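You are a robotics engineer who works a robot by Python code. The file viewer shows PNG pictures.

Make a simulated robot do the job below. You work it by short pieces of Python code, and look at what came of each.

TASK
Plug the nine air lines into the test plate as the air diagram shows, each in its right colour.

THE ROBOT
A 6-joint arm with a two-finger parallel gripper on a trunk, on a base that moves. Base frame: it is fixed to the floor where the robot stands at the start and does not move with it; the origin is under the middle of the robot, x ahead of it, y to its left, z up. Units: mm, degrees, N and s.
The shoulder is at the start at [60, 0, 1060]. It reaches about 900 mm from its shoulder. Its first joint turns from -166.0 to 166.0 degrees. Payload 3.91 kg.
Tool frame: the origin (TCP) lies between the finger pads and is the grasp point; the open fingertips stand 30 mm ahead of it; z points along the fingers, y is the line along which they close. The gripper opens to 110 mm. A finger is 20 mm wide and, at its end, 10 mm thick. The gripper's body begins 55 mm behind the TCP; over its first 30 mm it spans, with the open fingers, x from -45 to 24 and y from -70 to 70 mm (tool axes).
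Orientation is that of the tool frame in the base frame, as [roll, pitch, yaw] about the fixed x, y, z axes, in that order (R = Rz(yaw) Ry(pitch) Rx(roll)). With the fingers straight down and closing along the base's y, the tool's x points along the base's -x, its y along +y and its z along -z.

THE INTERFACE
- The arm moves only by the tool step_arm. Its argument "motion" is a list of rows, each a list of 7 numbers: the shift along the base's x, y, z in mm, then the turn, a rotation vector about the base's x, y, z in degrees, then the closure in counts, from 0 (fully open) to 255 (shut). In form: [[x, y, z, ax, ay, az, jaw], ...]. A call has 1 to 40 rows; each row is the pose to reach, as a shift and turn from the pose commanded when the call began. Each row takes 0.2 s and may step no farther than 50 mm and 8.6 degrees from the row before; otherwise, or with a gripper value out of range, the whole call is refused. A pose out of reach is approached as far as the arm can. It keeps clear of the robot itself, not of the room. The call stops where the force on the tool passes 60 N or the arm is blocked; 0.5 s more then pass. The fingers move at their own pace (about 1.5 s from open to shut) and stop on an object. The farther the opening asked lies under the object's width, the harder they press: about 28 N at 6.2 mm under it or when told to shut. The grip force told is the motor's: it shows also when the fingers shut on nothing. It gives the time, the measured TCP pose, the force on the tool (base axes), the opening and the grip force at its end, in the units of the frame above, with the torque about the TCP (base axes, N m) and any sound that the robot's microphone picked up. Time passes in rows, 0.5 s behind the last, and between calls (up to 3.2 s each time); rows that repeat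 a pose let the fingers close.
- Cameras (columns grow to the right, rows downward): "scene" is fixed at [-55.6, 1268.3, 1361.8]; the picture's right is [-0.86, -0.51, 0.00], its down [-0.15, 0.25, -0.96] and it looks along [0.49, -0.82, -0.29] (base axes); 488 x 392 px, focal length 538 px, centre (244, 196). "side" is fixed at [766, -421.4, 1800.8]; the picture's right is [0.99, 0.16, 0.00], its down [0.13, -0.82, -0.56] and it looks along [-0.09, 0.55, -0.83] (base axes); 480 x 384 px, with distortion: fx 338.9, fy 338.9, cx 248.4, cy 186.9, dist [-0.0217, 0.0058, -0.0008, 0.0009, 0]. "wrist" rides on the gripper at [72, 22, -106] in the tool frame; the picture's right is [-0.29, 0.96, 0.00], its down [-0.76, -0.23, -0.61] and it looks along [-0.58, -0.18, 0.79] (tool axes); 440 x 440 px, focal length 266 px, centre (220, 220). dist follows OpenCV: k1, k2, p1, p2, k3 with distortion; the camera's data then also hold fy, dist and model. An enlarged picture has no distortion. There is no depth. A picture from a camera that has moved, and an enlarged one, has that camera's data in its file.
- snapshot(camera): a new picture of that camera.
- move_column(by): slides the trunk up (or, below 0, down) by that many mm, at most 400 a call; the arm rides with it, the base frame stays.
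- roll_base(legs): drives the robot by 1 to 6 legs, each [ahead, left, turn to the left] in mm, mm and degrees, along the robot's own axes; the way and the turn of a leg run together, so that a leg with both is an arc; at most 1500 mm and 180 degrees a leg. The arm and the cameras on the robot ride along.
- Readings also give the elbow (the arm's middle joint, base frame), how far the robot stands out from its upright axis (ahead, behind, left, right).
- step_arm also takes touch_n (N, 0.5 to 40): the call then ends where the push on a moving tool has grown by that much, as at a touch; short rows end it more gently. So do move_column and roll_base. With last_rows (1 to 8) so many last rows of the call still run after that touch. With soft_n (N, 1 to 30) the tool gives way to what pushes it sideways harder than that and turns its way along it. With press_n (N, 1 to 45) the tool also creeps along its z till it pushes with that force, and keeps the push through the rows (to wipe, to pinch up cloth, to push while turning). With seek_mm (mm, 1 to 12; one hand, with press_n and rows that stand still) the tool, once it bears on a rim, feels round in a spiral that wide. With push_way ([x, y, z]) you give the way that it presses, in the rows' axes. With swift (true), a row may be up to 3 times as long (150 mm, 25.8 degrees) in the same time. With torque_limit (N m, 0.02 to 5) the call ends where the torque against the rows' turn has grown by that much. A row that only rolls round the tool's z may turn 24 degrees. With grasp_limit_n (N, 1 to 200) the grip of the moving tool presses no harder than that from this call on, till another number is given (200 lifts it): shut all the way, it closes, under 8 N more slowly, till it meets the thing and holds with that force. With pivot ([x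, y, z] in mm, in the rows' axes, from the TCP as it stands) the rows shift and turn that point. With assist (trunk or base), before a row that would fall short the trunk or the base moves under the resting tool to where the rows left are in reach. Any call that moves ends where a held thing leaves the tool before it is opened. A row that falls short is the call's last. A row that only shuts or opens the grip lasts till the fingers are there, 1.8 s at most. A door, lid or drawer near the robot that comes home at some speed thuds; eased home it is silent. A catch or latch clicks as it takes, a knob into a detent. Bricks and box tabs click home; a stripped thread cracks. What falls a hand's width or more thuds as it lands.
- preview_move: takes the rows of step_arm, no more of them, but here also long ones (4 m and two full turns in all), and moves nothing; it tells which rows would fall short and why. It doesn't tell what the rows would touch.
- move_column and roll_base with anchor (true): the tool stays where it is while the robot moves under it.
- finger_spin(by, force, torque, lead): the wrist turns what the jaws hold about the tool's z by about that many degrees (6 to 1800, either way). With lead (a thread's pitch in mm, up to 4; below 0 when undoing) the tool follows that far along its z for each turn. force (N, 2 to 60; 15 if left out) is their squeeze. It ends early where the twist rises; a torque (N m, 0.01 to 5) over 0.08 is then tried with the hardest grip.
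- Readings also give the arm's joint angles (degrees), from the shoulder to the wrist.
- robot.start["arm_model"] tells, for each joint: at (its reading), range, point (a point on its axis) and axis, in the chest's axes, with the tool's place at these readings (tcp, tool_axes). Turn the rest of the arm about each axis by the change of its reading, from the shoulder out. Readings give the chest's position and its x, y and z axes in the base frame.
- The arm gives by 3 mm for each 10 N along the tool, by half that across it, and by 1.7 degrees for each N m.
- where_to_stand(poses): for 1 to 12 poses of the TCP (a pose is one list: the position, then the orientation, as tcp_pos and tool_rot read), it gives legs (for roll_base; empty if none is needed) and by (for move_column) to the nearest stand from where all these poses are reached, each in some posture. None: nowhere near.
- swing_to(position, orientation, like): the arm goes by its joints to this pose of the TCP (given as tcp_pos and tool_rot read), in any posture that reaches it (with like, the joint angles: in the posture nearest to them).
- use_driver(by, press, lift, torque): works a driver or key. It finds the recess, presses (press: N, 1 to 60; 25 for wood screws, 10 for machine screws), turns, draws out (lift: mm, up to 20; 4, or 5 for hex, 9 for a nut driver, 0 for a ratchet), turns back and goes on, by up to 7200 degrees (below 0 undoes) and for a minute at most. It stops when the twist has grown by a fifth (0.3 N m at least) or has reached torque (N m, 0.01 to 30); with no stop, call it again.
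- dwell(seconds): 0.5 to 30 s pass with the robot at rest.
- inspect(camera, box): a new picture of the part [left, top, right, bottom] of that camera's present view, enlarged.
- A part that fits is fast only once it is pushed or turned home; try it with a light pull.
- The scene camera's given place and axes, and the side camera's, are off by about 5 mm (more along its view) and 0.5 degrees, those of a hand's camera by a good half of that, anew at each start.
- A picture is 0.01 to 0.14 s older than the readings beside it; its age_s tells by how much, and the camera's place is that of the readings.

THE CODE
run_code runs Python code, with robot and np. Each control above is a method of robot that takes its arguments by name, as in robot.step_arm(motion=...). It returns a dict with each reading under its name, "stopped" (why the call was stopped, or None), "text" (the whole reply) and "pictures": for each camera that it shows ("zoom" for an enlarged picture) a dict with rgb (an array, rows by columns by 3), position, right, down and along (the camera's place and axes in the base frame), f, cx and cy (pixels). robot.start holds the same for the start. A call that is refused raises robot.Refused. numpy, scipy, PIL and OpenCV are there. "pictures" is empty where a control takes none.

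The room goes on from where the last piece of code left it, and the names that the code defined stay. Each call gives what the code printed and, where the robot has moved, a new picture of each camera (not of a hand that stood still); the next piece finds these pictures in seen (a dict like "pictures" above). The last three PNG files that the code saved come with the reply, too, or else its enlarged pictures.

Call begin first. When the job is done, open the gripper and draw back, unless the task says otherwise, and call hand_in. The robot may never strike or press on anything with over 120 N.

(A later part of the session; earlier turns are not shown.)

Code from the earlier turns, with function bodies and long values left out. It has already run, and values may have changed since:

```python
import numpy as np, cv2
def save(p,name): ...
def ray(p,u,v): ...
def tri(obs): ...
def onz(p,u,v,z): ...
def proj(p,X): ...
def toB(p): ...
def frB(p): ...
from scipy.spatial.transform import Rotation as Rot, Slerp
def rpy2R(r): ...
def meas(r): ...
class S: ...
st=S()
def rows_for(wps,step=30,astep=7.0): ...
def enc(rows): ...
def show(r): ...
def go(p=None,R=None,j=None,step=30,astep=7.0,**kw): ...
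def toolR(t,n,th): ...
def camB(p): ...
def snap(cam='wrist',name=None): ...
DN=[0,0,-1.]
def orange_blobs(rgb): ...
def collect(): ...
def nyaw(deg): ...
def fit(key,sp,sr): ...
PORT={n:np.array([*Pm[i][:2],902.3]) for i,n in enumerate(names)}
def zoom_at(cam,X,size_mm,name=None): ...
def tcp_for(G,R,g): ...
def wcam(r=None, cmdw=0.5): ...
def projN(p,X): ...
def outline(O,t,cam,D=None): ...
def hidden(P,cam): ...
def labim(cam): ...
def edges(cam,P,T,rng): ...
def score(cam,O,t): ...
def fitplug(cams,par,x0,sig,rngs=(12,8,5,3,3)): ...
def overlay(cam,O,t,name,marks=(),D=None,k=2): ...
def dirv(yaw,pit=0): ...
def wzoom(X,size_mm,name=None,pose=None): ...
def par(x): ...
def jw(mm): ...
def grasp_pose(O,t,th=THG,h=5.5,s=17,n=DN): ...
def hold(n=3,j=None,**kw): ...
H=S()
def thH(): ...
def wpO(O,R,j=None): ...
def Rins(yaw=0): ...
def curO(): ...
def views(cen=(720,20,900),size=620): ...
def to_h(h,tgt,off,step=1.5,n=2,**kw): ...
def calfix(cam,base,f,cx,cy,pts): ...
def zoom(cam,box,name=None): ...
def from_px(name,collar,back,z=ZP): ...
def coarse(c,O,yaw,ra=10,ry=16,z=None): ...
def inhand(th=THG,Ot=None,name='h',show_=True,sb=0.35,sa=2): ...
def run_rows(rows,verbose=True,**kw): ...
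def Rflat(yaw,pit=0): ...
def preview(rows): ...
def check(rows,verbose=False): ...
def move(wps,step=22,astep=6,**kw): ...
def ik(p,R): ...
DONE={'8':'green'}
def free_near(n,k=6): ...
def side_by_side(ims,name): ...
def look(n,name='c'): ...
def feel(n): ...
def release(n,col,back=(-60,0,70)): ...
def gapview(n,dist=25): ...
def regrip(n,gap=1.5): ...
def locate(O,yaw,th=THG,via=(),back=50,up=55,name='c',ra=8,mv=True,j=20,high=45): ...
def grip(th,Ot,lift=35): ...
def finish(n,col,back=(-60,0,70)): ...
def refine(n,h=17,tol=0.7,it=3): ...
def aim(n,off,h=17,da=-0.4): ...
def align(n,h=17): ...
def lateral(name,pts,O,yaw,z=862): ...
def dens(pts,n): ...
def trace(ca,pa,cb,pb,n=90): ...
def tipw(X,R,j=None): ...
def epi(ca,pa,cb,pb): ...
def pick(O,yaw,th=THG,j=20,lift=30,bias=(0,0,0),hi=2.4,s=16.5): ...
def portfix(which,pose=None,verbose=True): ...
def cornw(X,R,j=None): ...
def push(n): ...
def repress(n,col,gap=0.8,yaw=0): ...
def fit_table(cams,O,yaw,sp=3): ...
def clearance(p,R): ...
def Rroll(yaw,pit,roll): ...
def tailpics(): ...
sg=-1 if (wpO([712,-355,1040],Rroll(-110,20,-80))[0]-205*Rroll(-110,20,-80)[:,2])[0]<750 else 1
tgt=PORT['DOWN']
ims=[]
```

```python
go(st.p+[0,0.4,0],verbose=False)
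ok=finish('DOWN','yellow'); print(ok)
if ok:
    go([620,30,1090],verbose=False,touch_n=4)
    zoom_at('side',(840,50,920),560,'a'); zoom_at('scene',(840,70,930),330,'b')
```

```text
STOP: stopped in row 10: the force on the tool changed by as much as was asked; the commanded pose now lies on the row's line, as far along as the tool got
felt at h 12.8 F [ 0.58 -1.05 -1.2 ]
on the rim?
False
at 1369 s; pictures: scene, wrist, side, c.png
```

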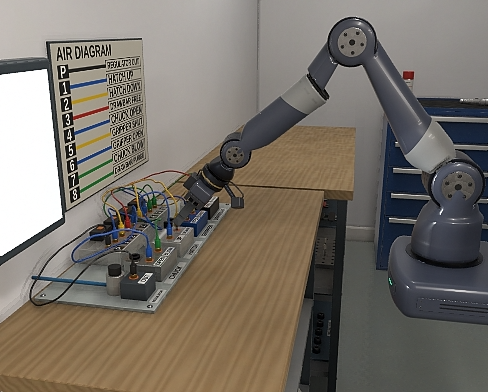

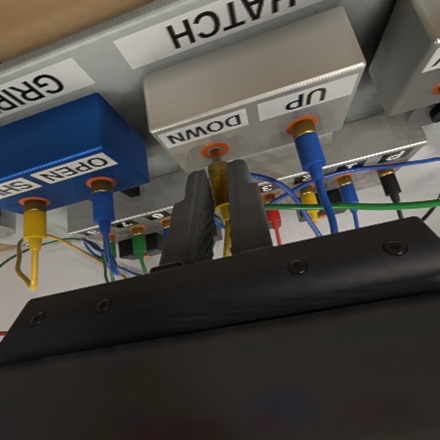

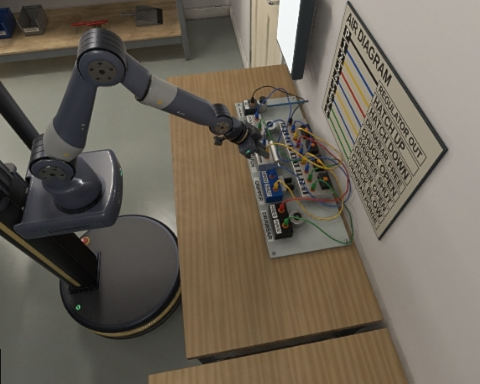

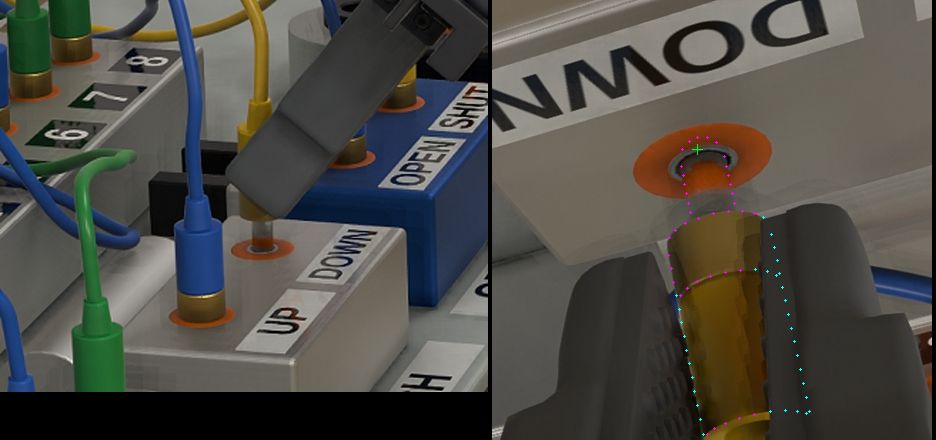

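```python
ok=push('DOWN')
if ok:
    release('DOWN','yellow'); zoom_at('scene',PORT['DOWN']+[0,0,15],60,'d')
    go([620,30,1090],verbose=False,touch_n=4)
    zoom_at('side',(840,50,920),560,'a'); zoom_at('scene',(840,70,930),330,'b')
```

```text
>> ['mean force: [-1.3, 0.53, 7.95]']
  cmd h 3.0 meas h 6.1 F [-0.36  1.08  8.1 ] open 11.6
   >> ['mean force: [-3.5, -1.03, 15.81]', 'heard: snap']
  cmd h -7.0 meas h 1.0 F [-3.54  0.19 15.7 ] open 11.6
   >> ['mean force: [-0.15, 1.32, 3.93]']
  cmd h -0.5 meas h 1.0 F [0.01 2.12 4.  ] open 11.6
   >> ['mean force: [0.84, -0.31, 2.74]']
  cmd h 1.2 meas h 1.0 F [ 0.33 -1.18  1.8 ] open 11.6
   >> ['mean force: [0.31, 1.19, -2.04]']
  cmd h 2.7 meas h 1.0 F [-0.22  1.78 -3.4 ] open 11.6
   >> ['mean force: [-2.87, -0.37, 14.4]']
  cmd h -7.0 meas h 1.1 F [-2.65  0.62 13.4 ] open 11.6
   >> ['mean force: [-0.42, -0.62, 6.77]']
  cmd h -2.0 meas h 1.0 F [-0.84 -0.87  6.3 ] open 11.6
SEATED DOWN
   >> ['mean force: [0.19, -0.29, -0.11]']
t 1388.8 p [ 679.38   51.58 1025.7 ] err [ 0.77 -0.26 -3.08] rot [-0.16 -0.07  0.37] F [ 0.49 -1.02  1.1 ] open 19.6 g 0.1 q [-3.0, 26.3, 0.0, 97.7, -5.9, 17.0, 7.6] {}
at 1393 s; pictures: scene, wrist, side, d.png, a.png, b.png
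```

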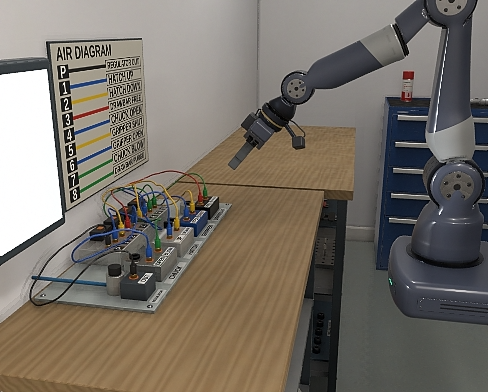

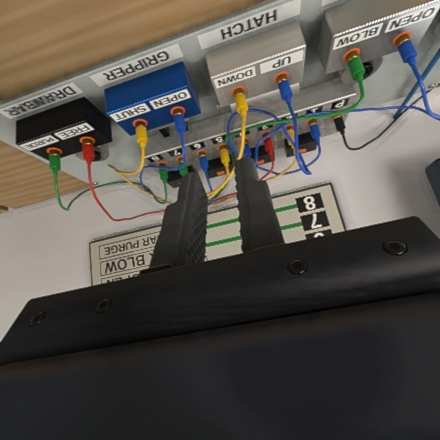

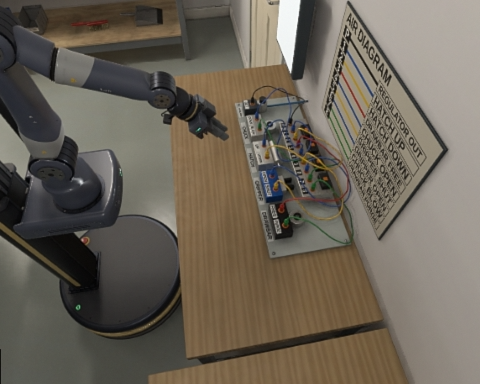

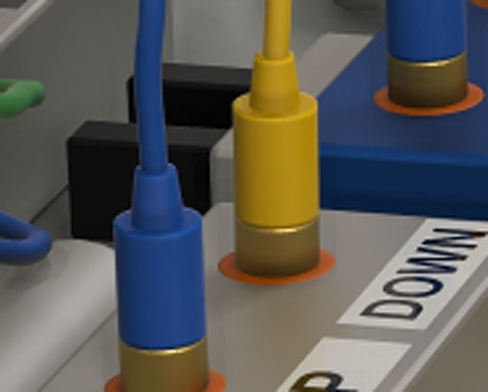

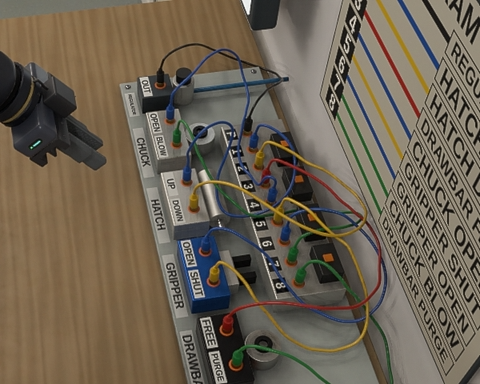

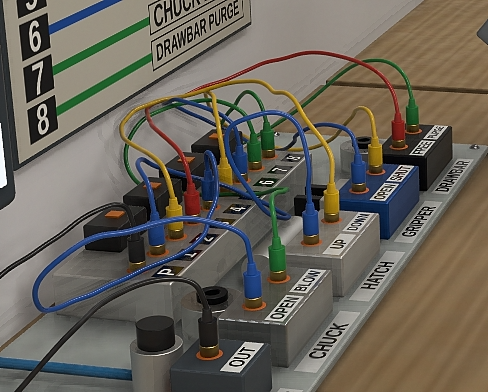

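```python
print(PORT)
print(st.p, st.R)
print(DONE)
r=robot.snapshot(camera='scene')
from PIL import Image
Image.fromarray(r['pictures']['scene']['rgb']).resize((976,784),Image.LANCZOS).save('scene_now.png')
r=robot.snapshot(camera='side')
Image.fromarray(r['pictures']['side']['rgb']).resize((960,768),Image.LANCZOS).save('side_now.png')
r=robot.snapshot(camera='wrist')
Image.fromarray(r['pictures']['wrist']['rgb']).resize((880,880),Image.LANCZOS).save('wrist_now.png')
```

```text
{'OUT': array([773.45, 318.43, 902.3 ]), 'COPEN': array([773.78, 234.17, 902.3 ]), 'CBLOW': array([774.03, 182.04, 902.3 ]), 'UP': array([774.34, 103.85, 902.3 ]), 'DOWN': array([774.56,  51.73, 902.3 ]), 'GOPEN': array([774.9 , -26.38, 902.3 ]), 'GSHUT': array([775.15, -78.44, 902.3 ]), 'FREE': array([ 775.41, -156.47,  902.3 ]), 'PURGE': array([ 775.62, -208.4 ,  902.3 ]), 'P': array([888.24, 187.48, 902.3 ]), '1': array([888.48, 151.47, 902.3 ]), '2': array([888.52, 115.33, 902.3 ]), '3': array([888.64,  79.26, 902.3 ]), '4': array([888.73,  43.2 , 902.3 ]), '5': array([888.84,   7.17, 902.3 ]), '6': array([888.99, -28.86, 902.3 ]), '7': array([889.22, -64.92, 902.3 ]), '8': array([ 889.38, -100.93,  902.3 ])}
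[ 620.   30. 1090.] [[-0.78  0.    0.63]
 [ 0.    1.    0.  ]
 [-0.63  0.   -0.78]]
{'8': 'green', 'PURGE': 'green', 'CBLOW': 'green', 'P': 'black', 'OUT': 'black', '7': 'green', '1': 'blue', 'UP': 'blue', '4': 'blue', 'COPEN': 'blue', 'GOPEN': 'blue', '6': 'blue', '5': 'yellow', 'GSHUT': 'yellow', '3': 'red', 'FREE': 'red', '2': 'yellow', 'DOWN': 'yellow'}
at 1393 s; pictures: scene_now.png, side_now.png, wrist_now.png
```

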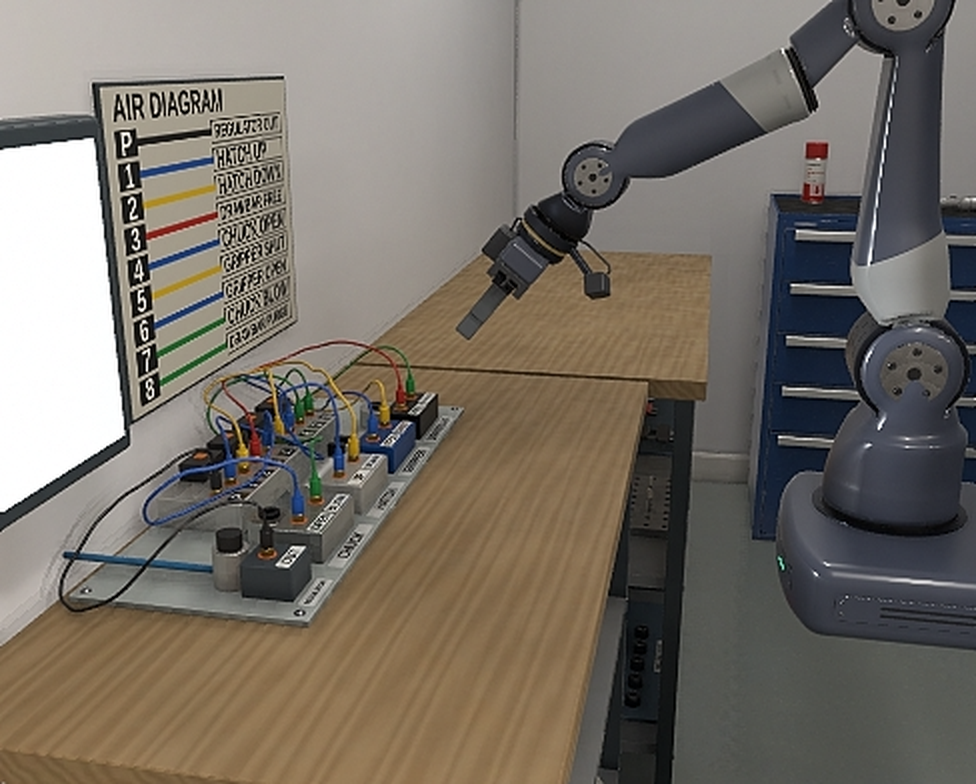

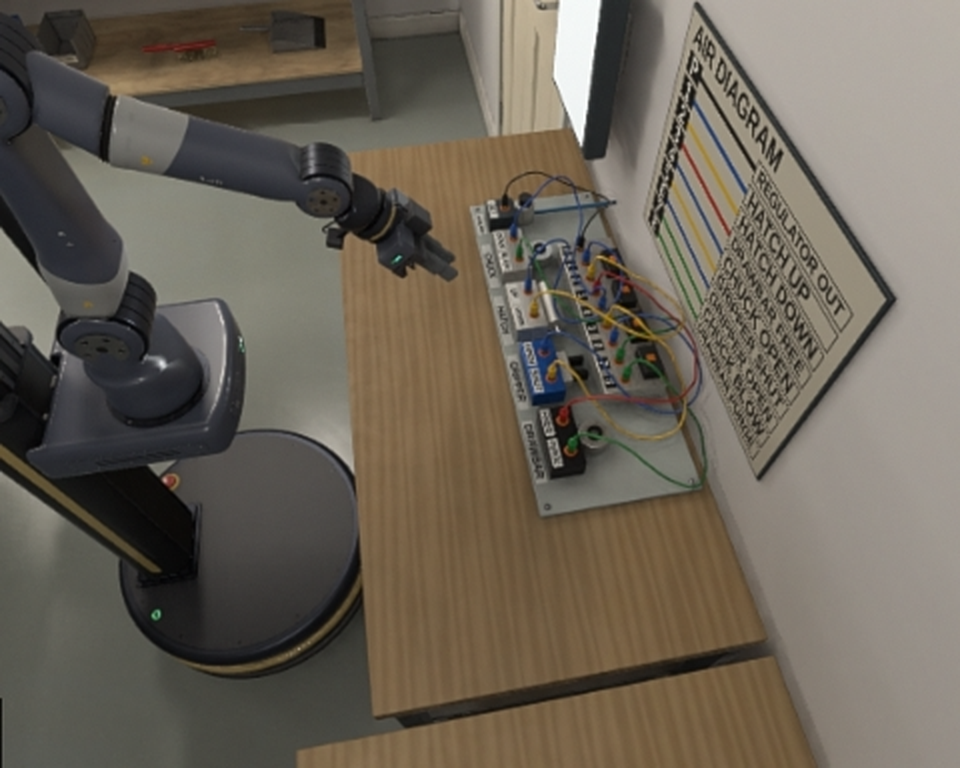

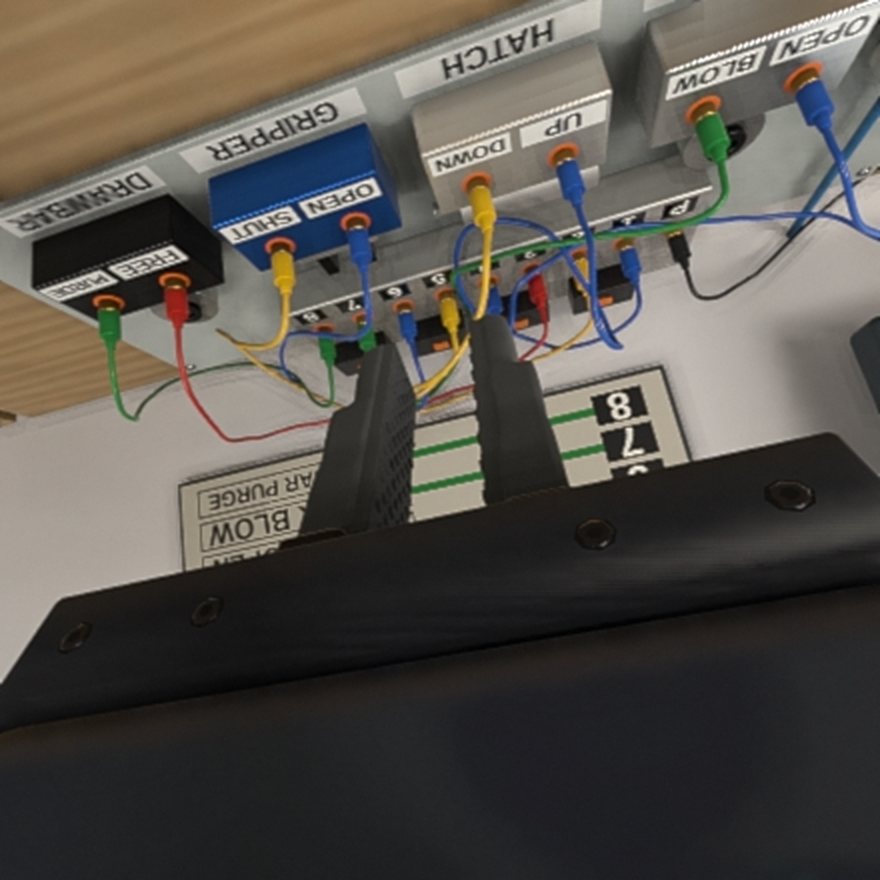

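```python
from PIL import ImageDraw
def mosaic(ims,labels,cols,name,sz=(300,240)):
    rows=(len(ims)+cols-1)//cols
    M=Image.new('RGB',(cols*sz[0],rows*sz[1]))
    for k,(im,l) in enumerate(zip(ims,labels)):
        I=Image.fromarray(np.asarray(im).astype(np.uint8)).resize(sz,Image.LANCZOS)
        ImageDraw.Draw(I).text((4,4),l,fill=(255,255,255))
        M.paste(I,((k%cols)*sz[0],(k//cols)*sz[1]))
    M.save(name+'.png')
front=['OUT','COPEN','CBLOW','UP','DOWN','GOPEN','GSHUT','FREE','PURGE']
back=['P','1','2','3','4','5','6','7','8']
ims=[zoom_at('scene',PORT[n]+[0,0,12],55)['rgb'] for n in front]
mosaic(ims,front,3,'m_front',(380,305))
ims=[zoom_at('scene',PORT[n]+[0,0,12],55)['rgb'] for n in back]
mosaic(ims,back,3,'m_back',(380,305))
r=robot.inspect(camera='scene',box=[30,30,180,215])
Image.fromarray(r['pictures']['zoom']['rgb']).resize((900,1000),Image.LANCZOS).save('diagram.png')
```

```text
at 1393 s; pictures: m_front.png, m_back.png, diagram.png
```

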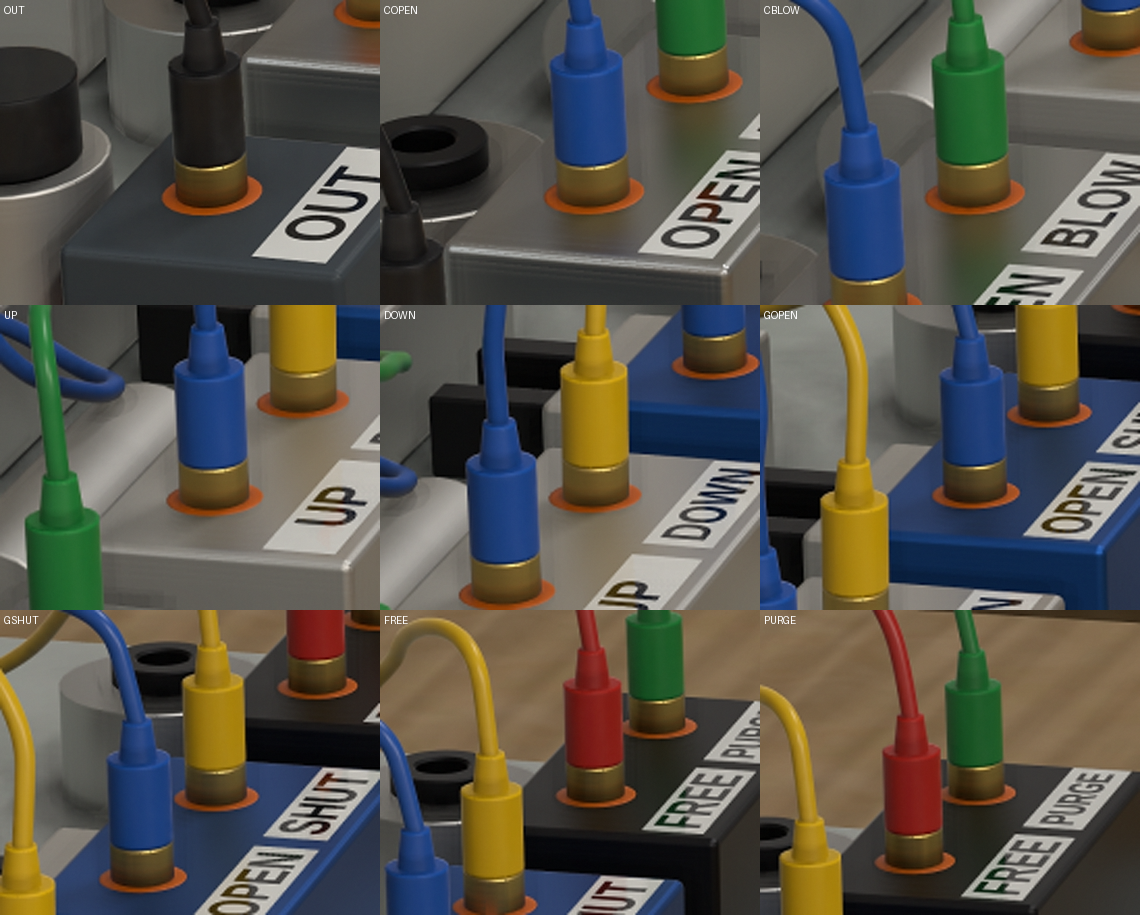

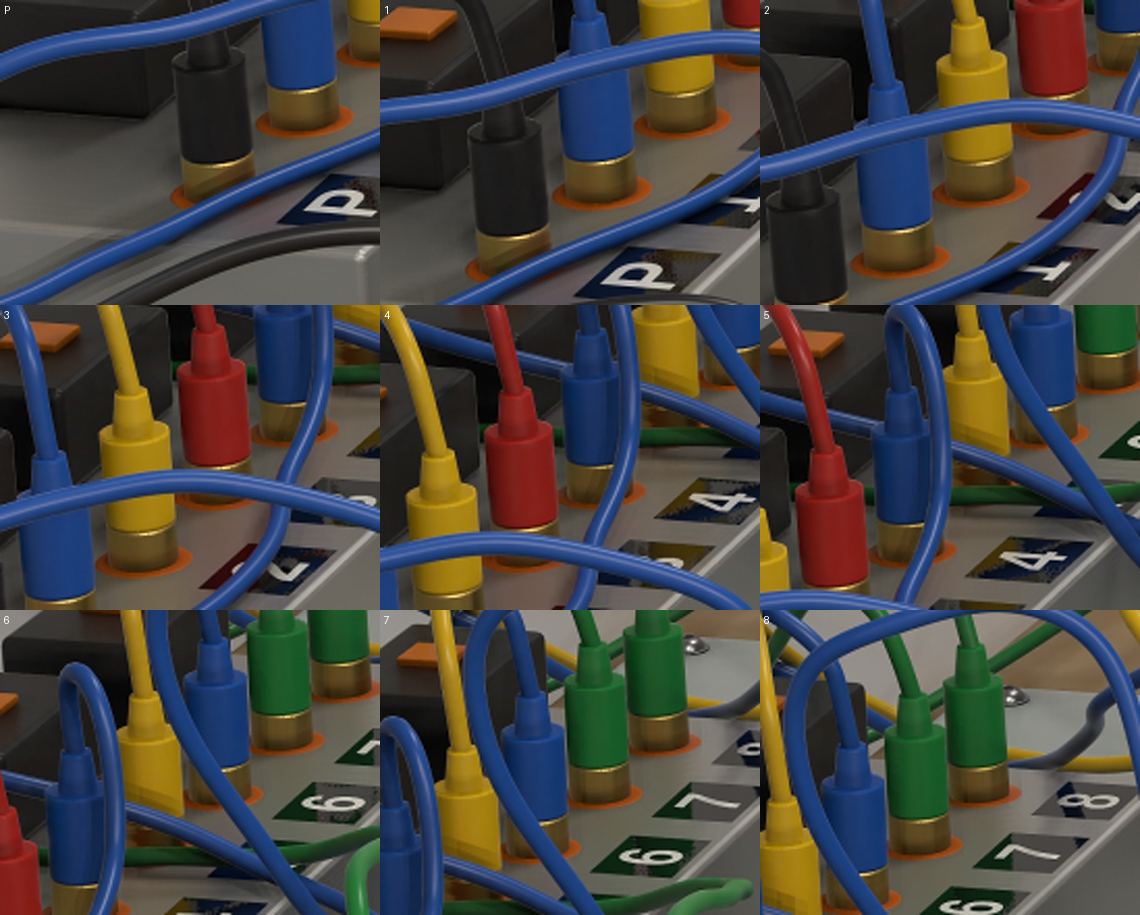

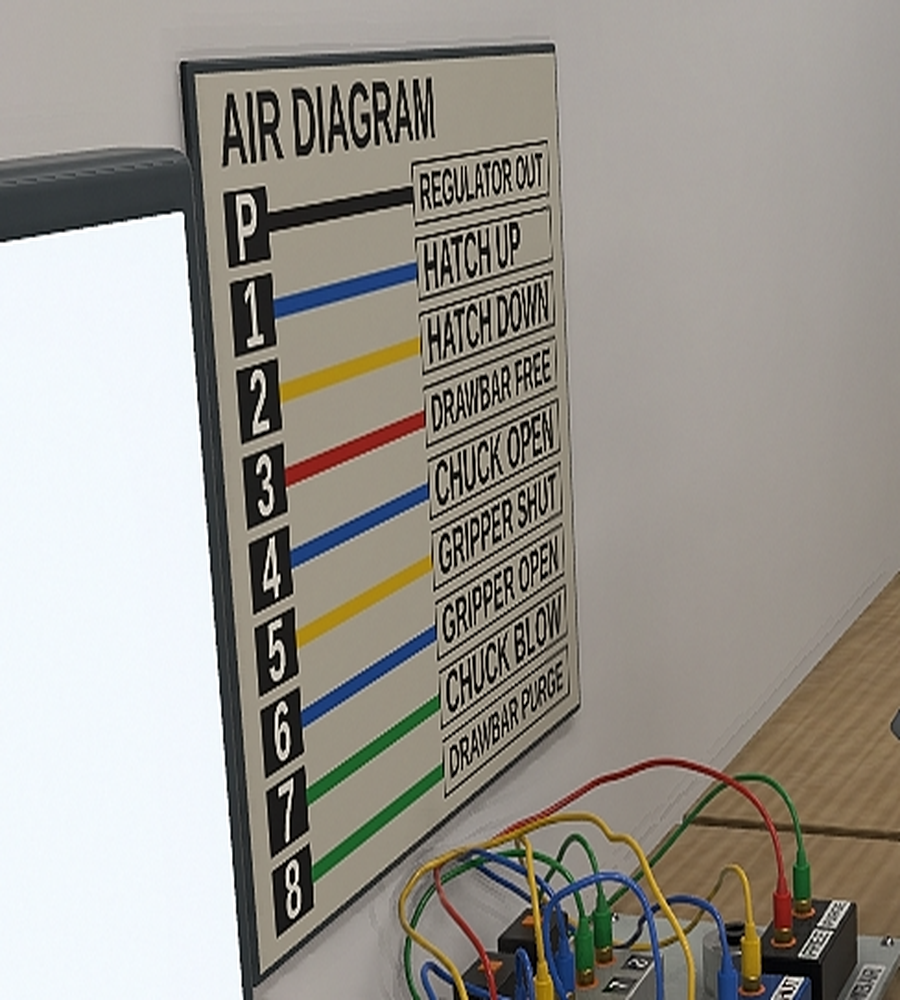

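```python
ims=[]
for n in ['3','4','5','6']:
    z=wzoom(PORT[n]+[0,0,12],75,None,(st.p,st.R)); ims.append(z['rgb'][::-1,::-1])
mosaic(ims,['3','4','5','6'],2,'w_back',(480,480))
z=zoom_at('side',PORT['5']+[0,0,12],200,'s_back')
```

```text
at 1393 s; pictures: w_back.png, s_back.png
```

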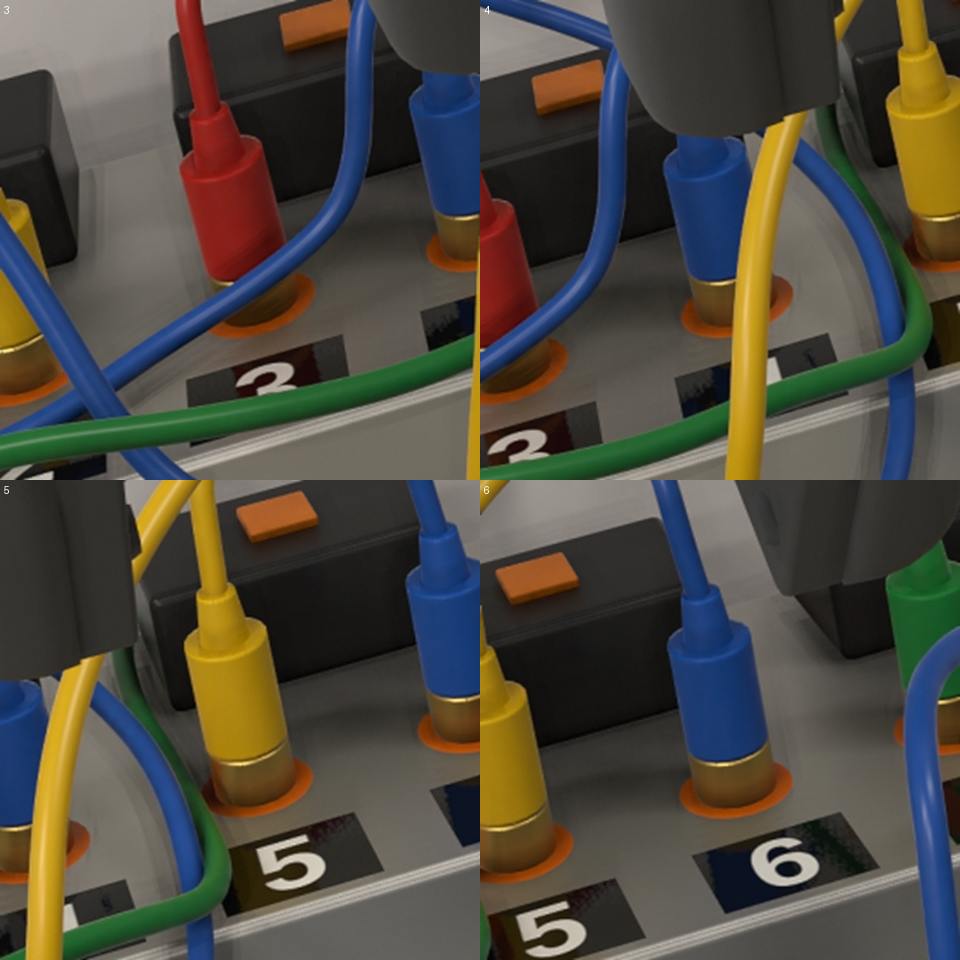

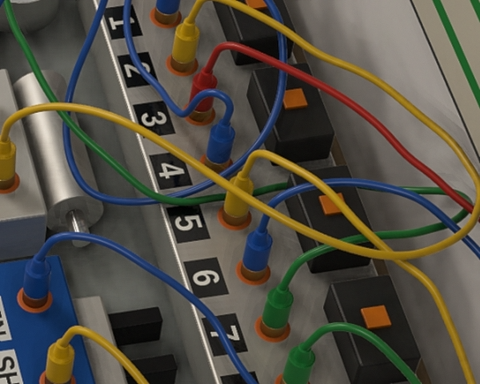

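```python
r=go([540,30,1120],toolR(DN,nyaw(0),20),0)
r=hold(6,0)
r=robot.dwell(seconds=3)
print(r['opening'], r['stopped'])
views()
```

```text
t 1393.9 p [ 541.81   30.06 1121.1 ] err [1.81 0.06 1.1 ] rot [0.09 0.1  0.03] F [-0.55 -0.65  0.  ] open 101.2 g 0.9 q [0.2, 4.4, 0.0, 99.6, 0.3, 56.1, -0.5] {}
t 1395.3 p [ 541.89   30.57 1121.  ] err [1.89 0.57 1.  ] rot [-0.   0.   0.3] F [-0.32  0.01  0.3 ] open 110.0 g 0.0 q [0.1, 4.4, 0.0, 99.6, 0.2, 56.0, -0.5] {}
   >> ['mean force: [-0.08, 0.03, 0.22]']
110.0 None
at 1398 s; pictures: scene, wrist, side, a.png, b.png
```

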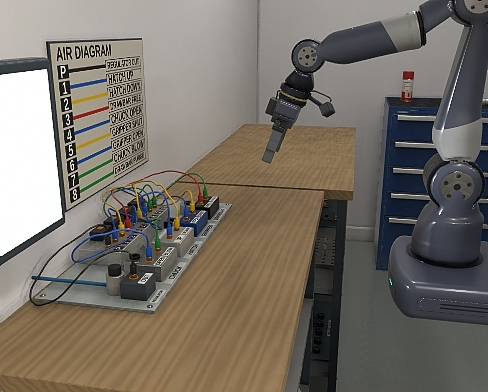

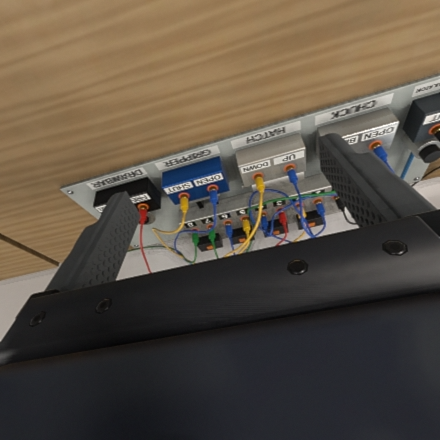

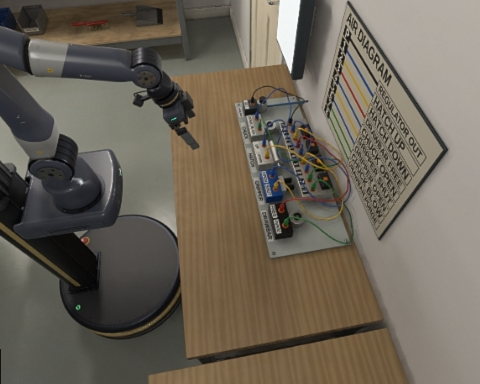

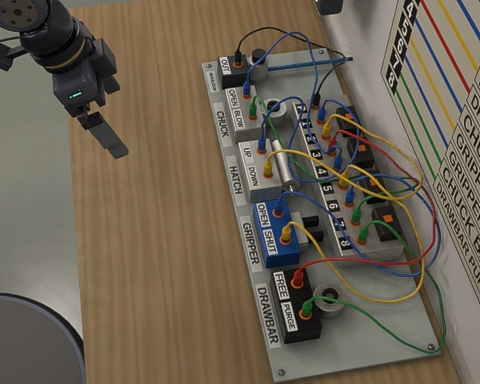

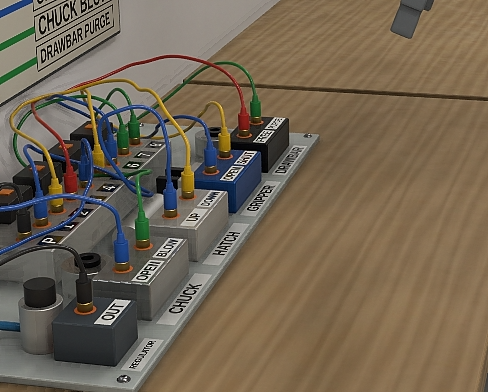

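Request:
hand_in()

```text
Handed in.
```

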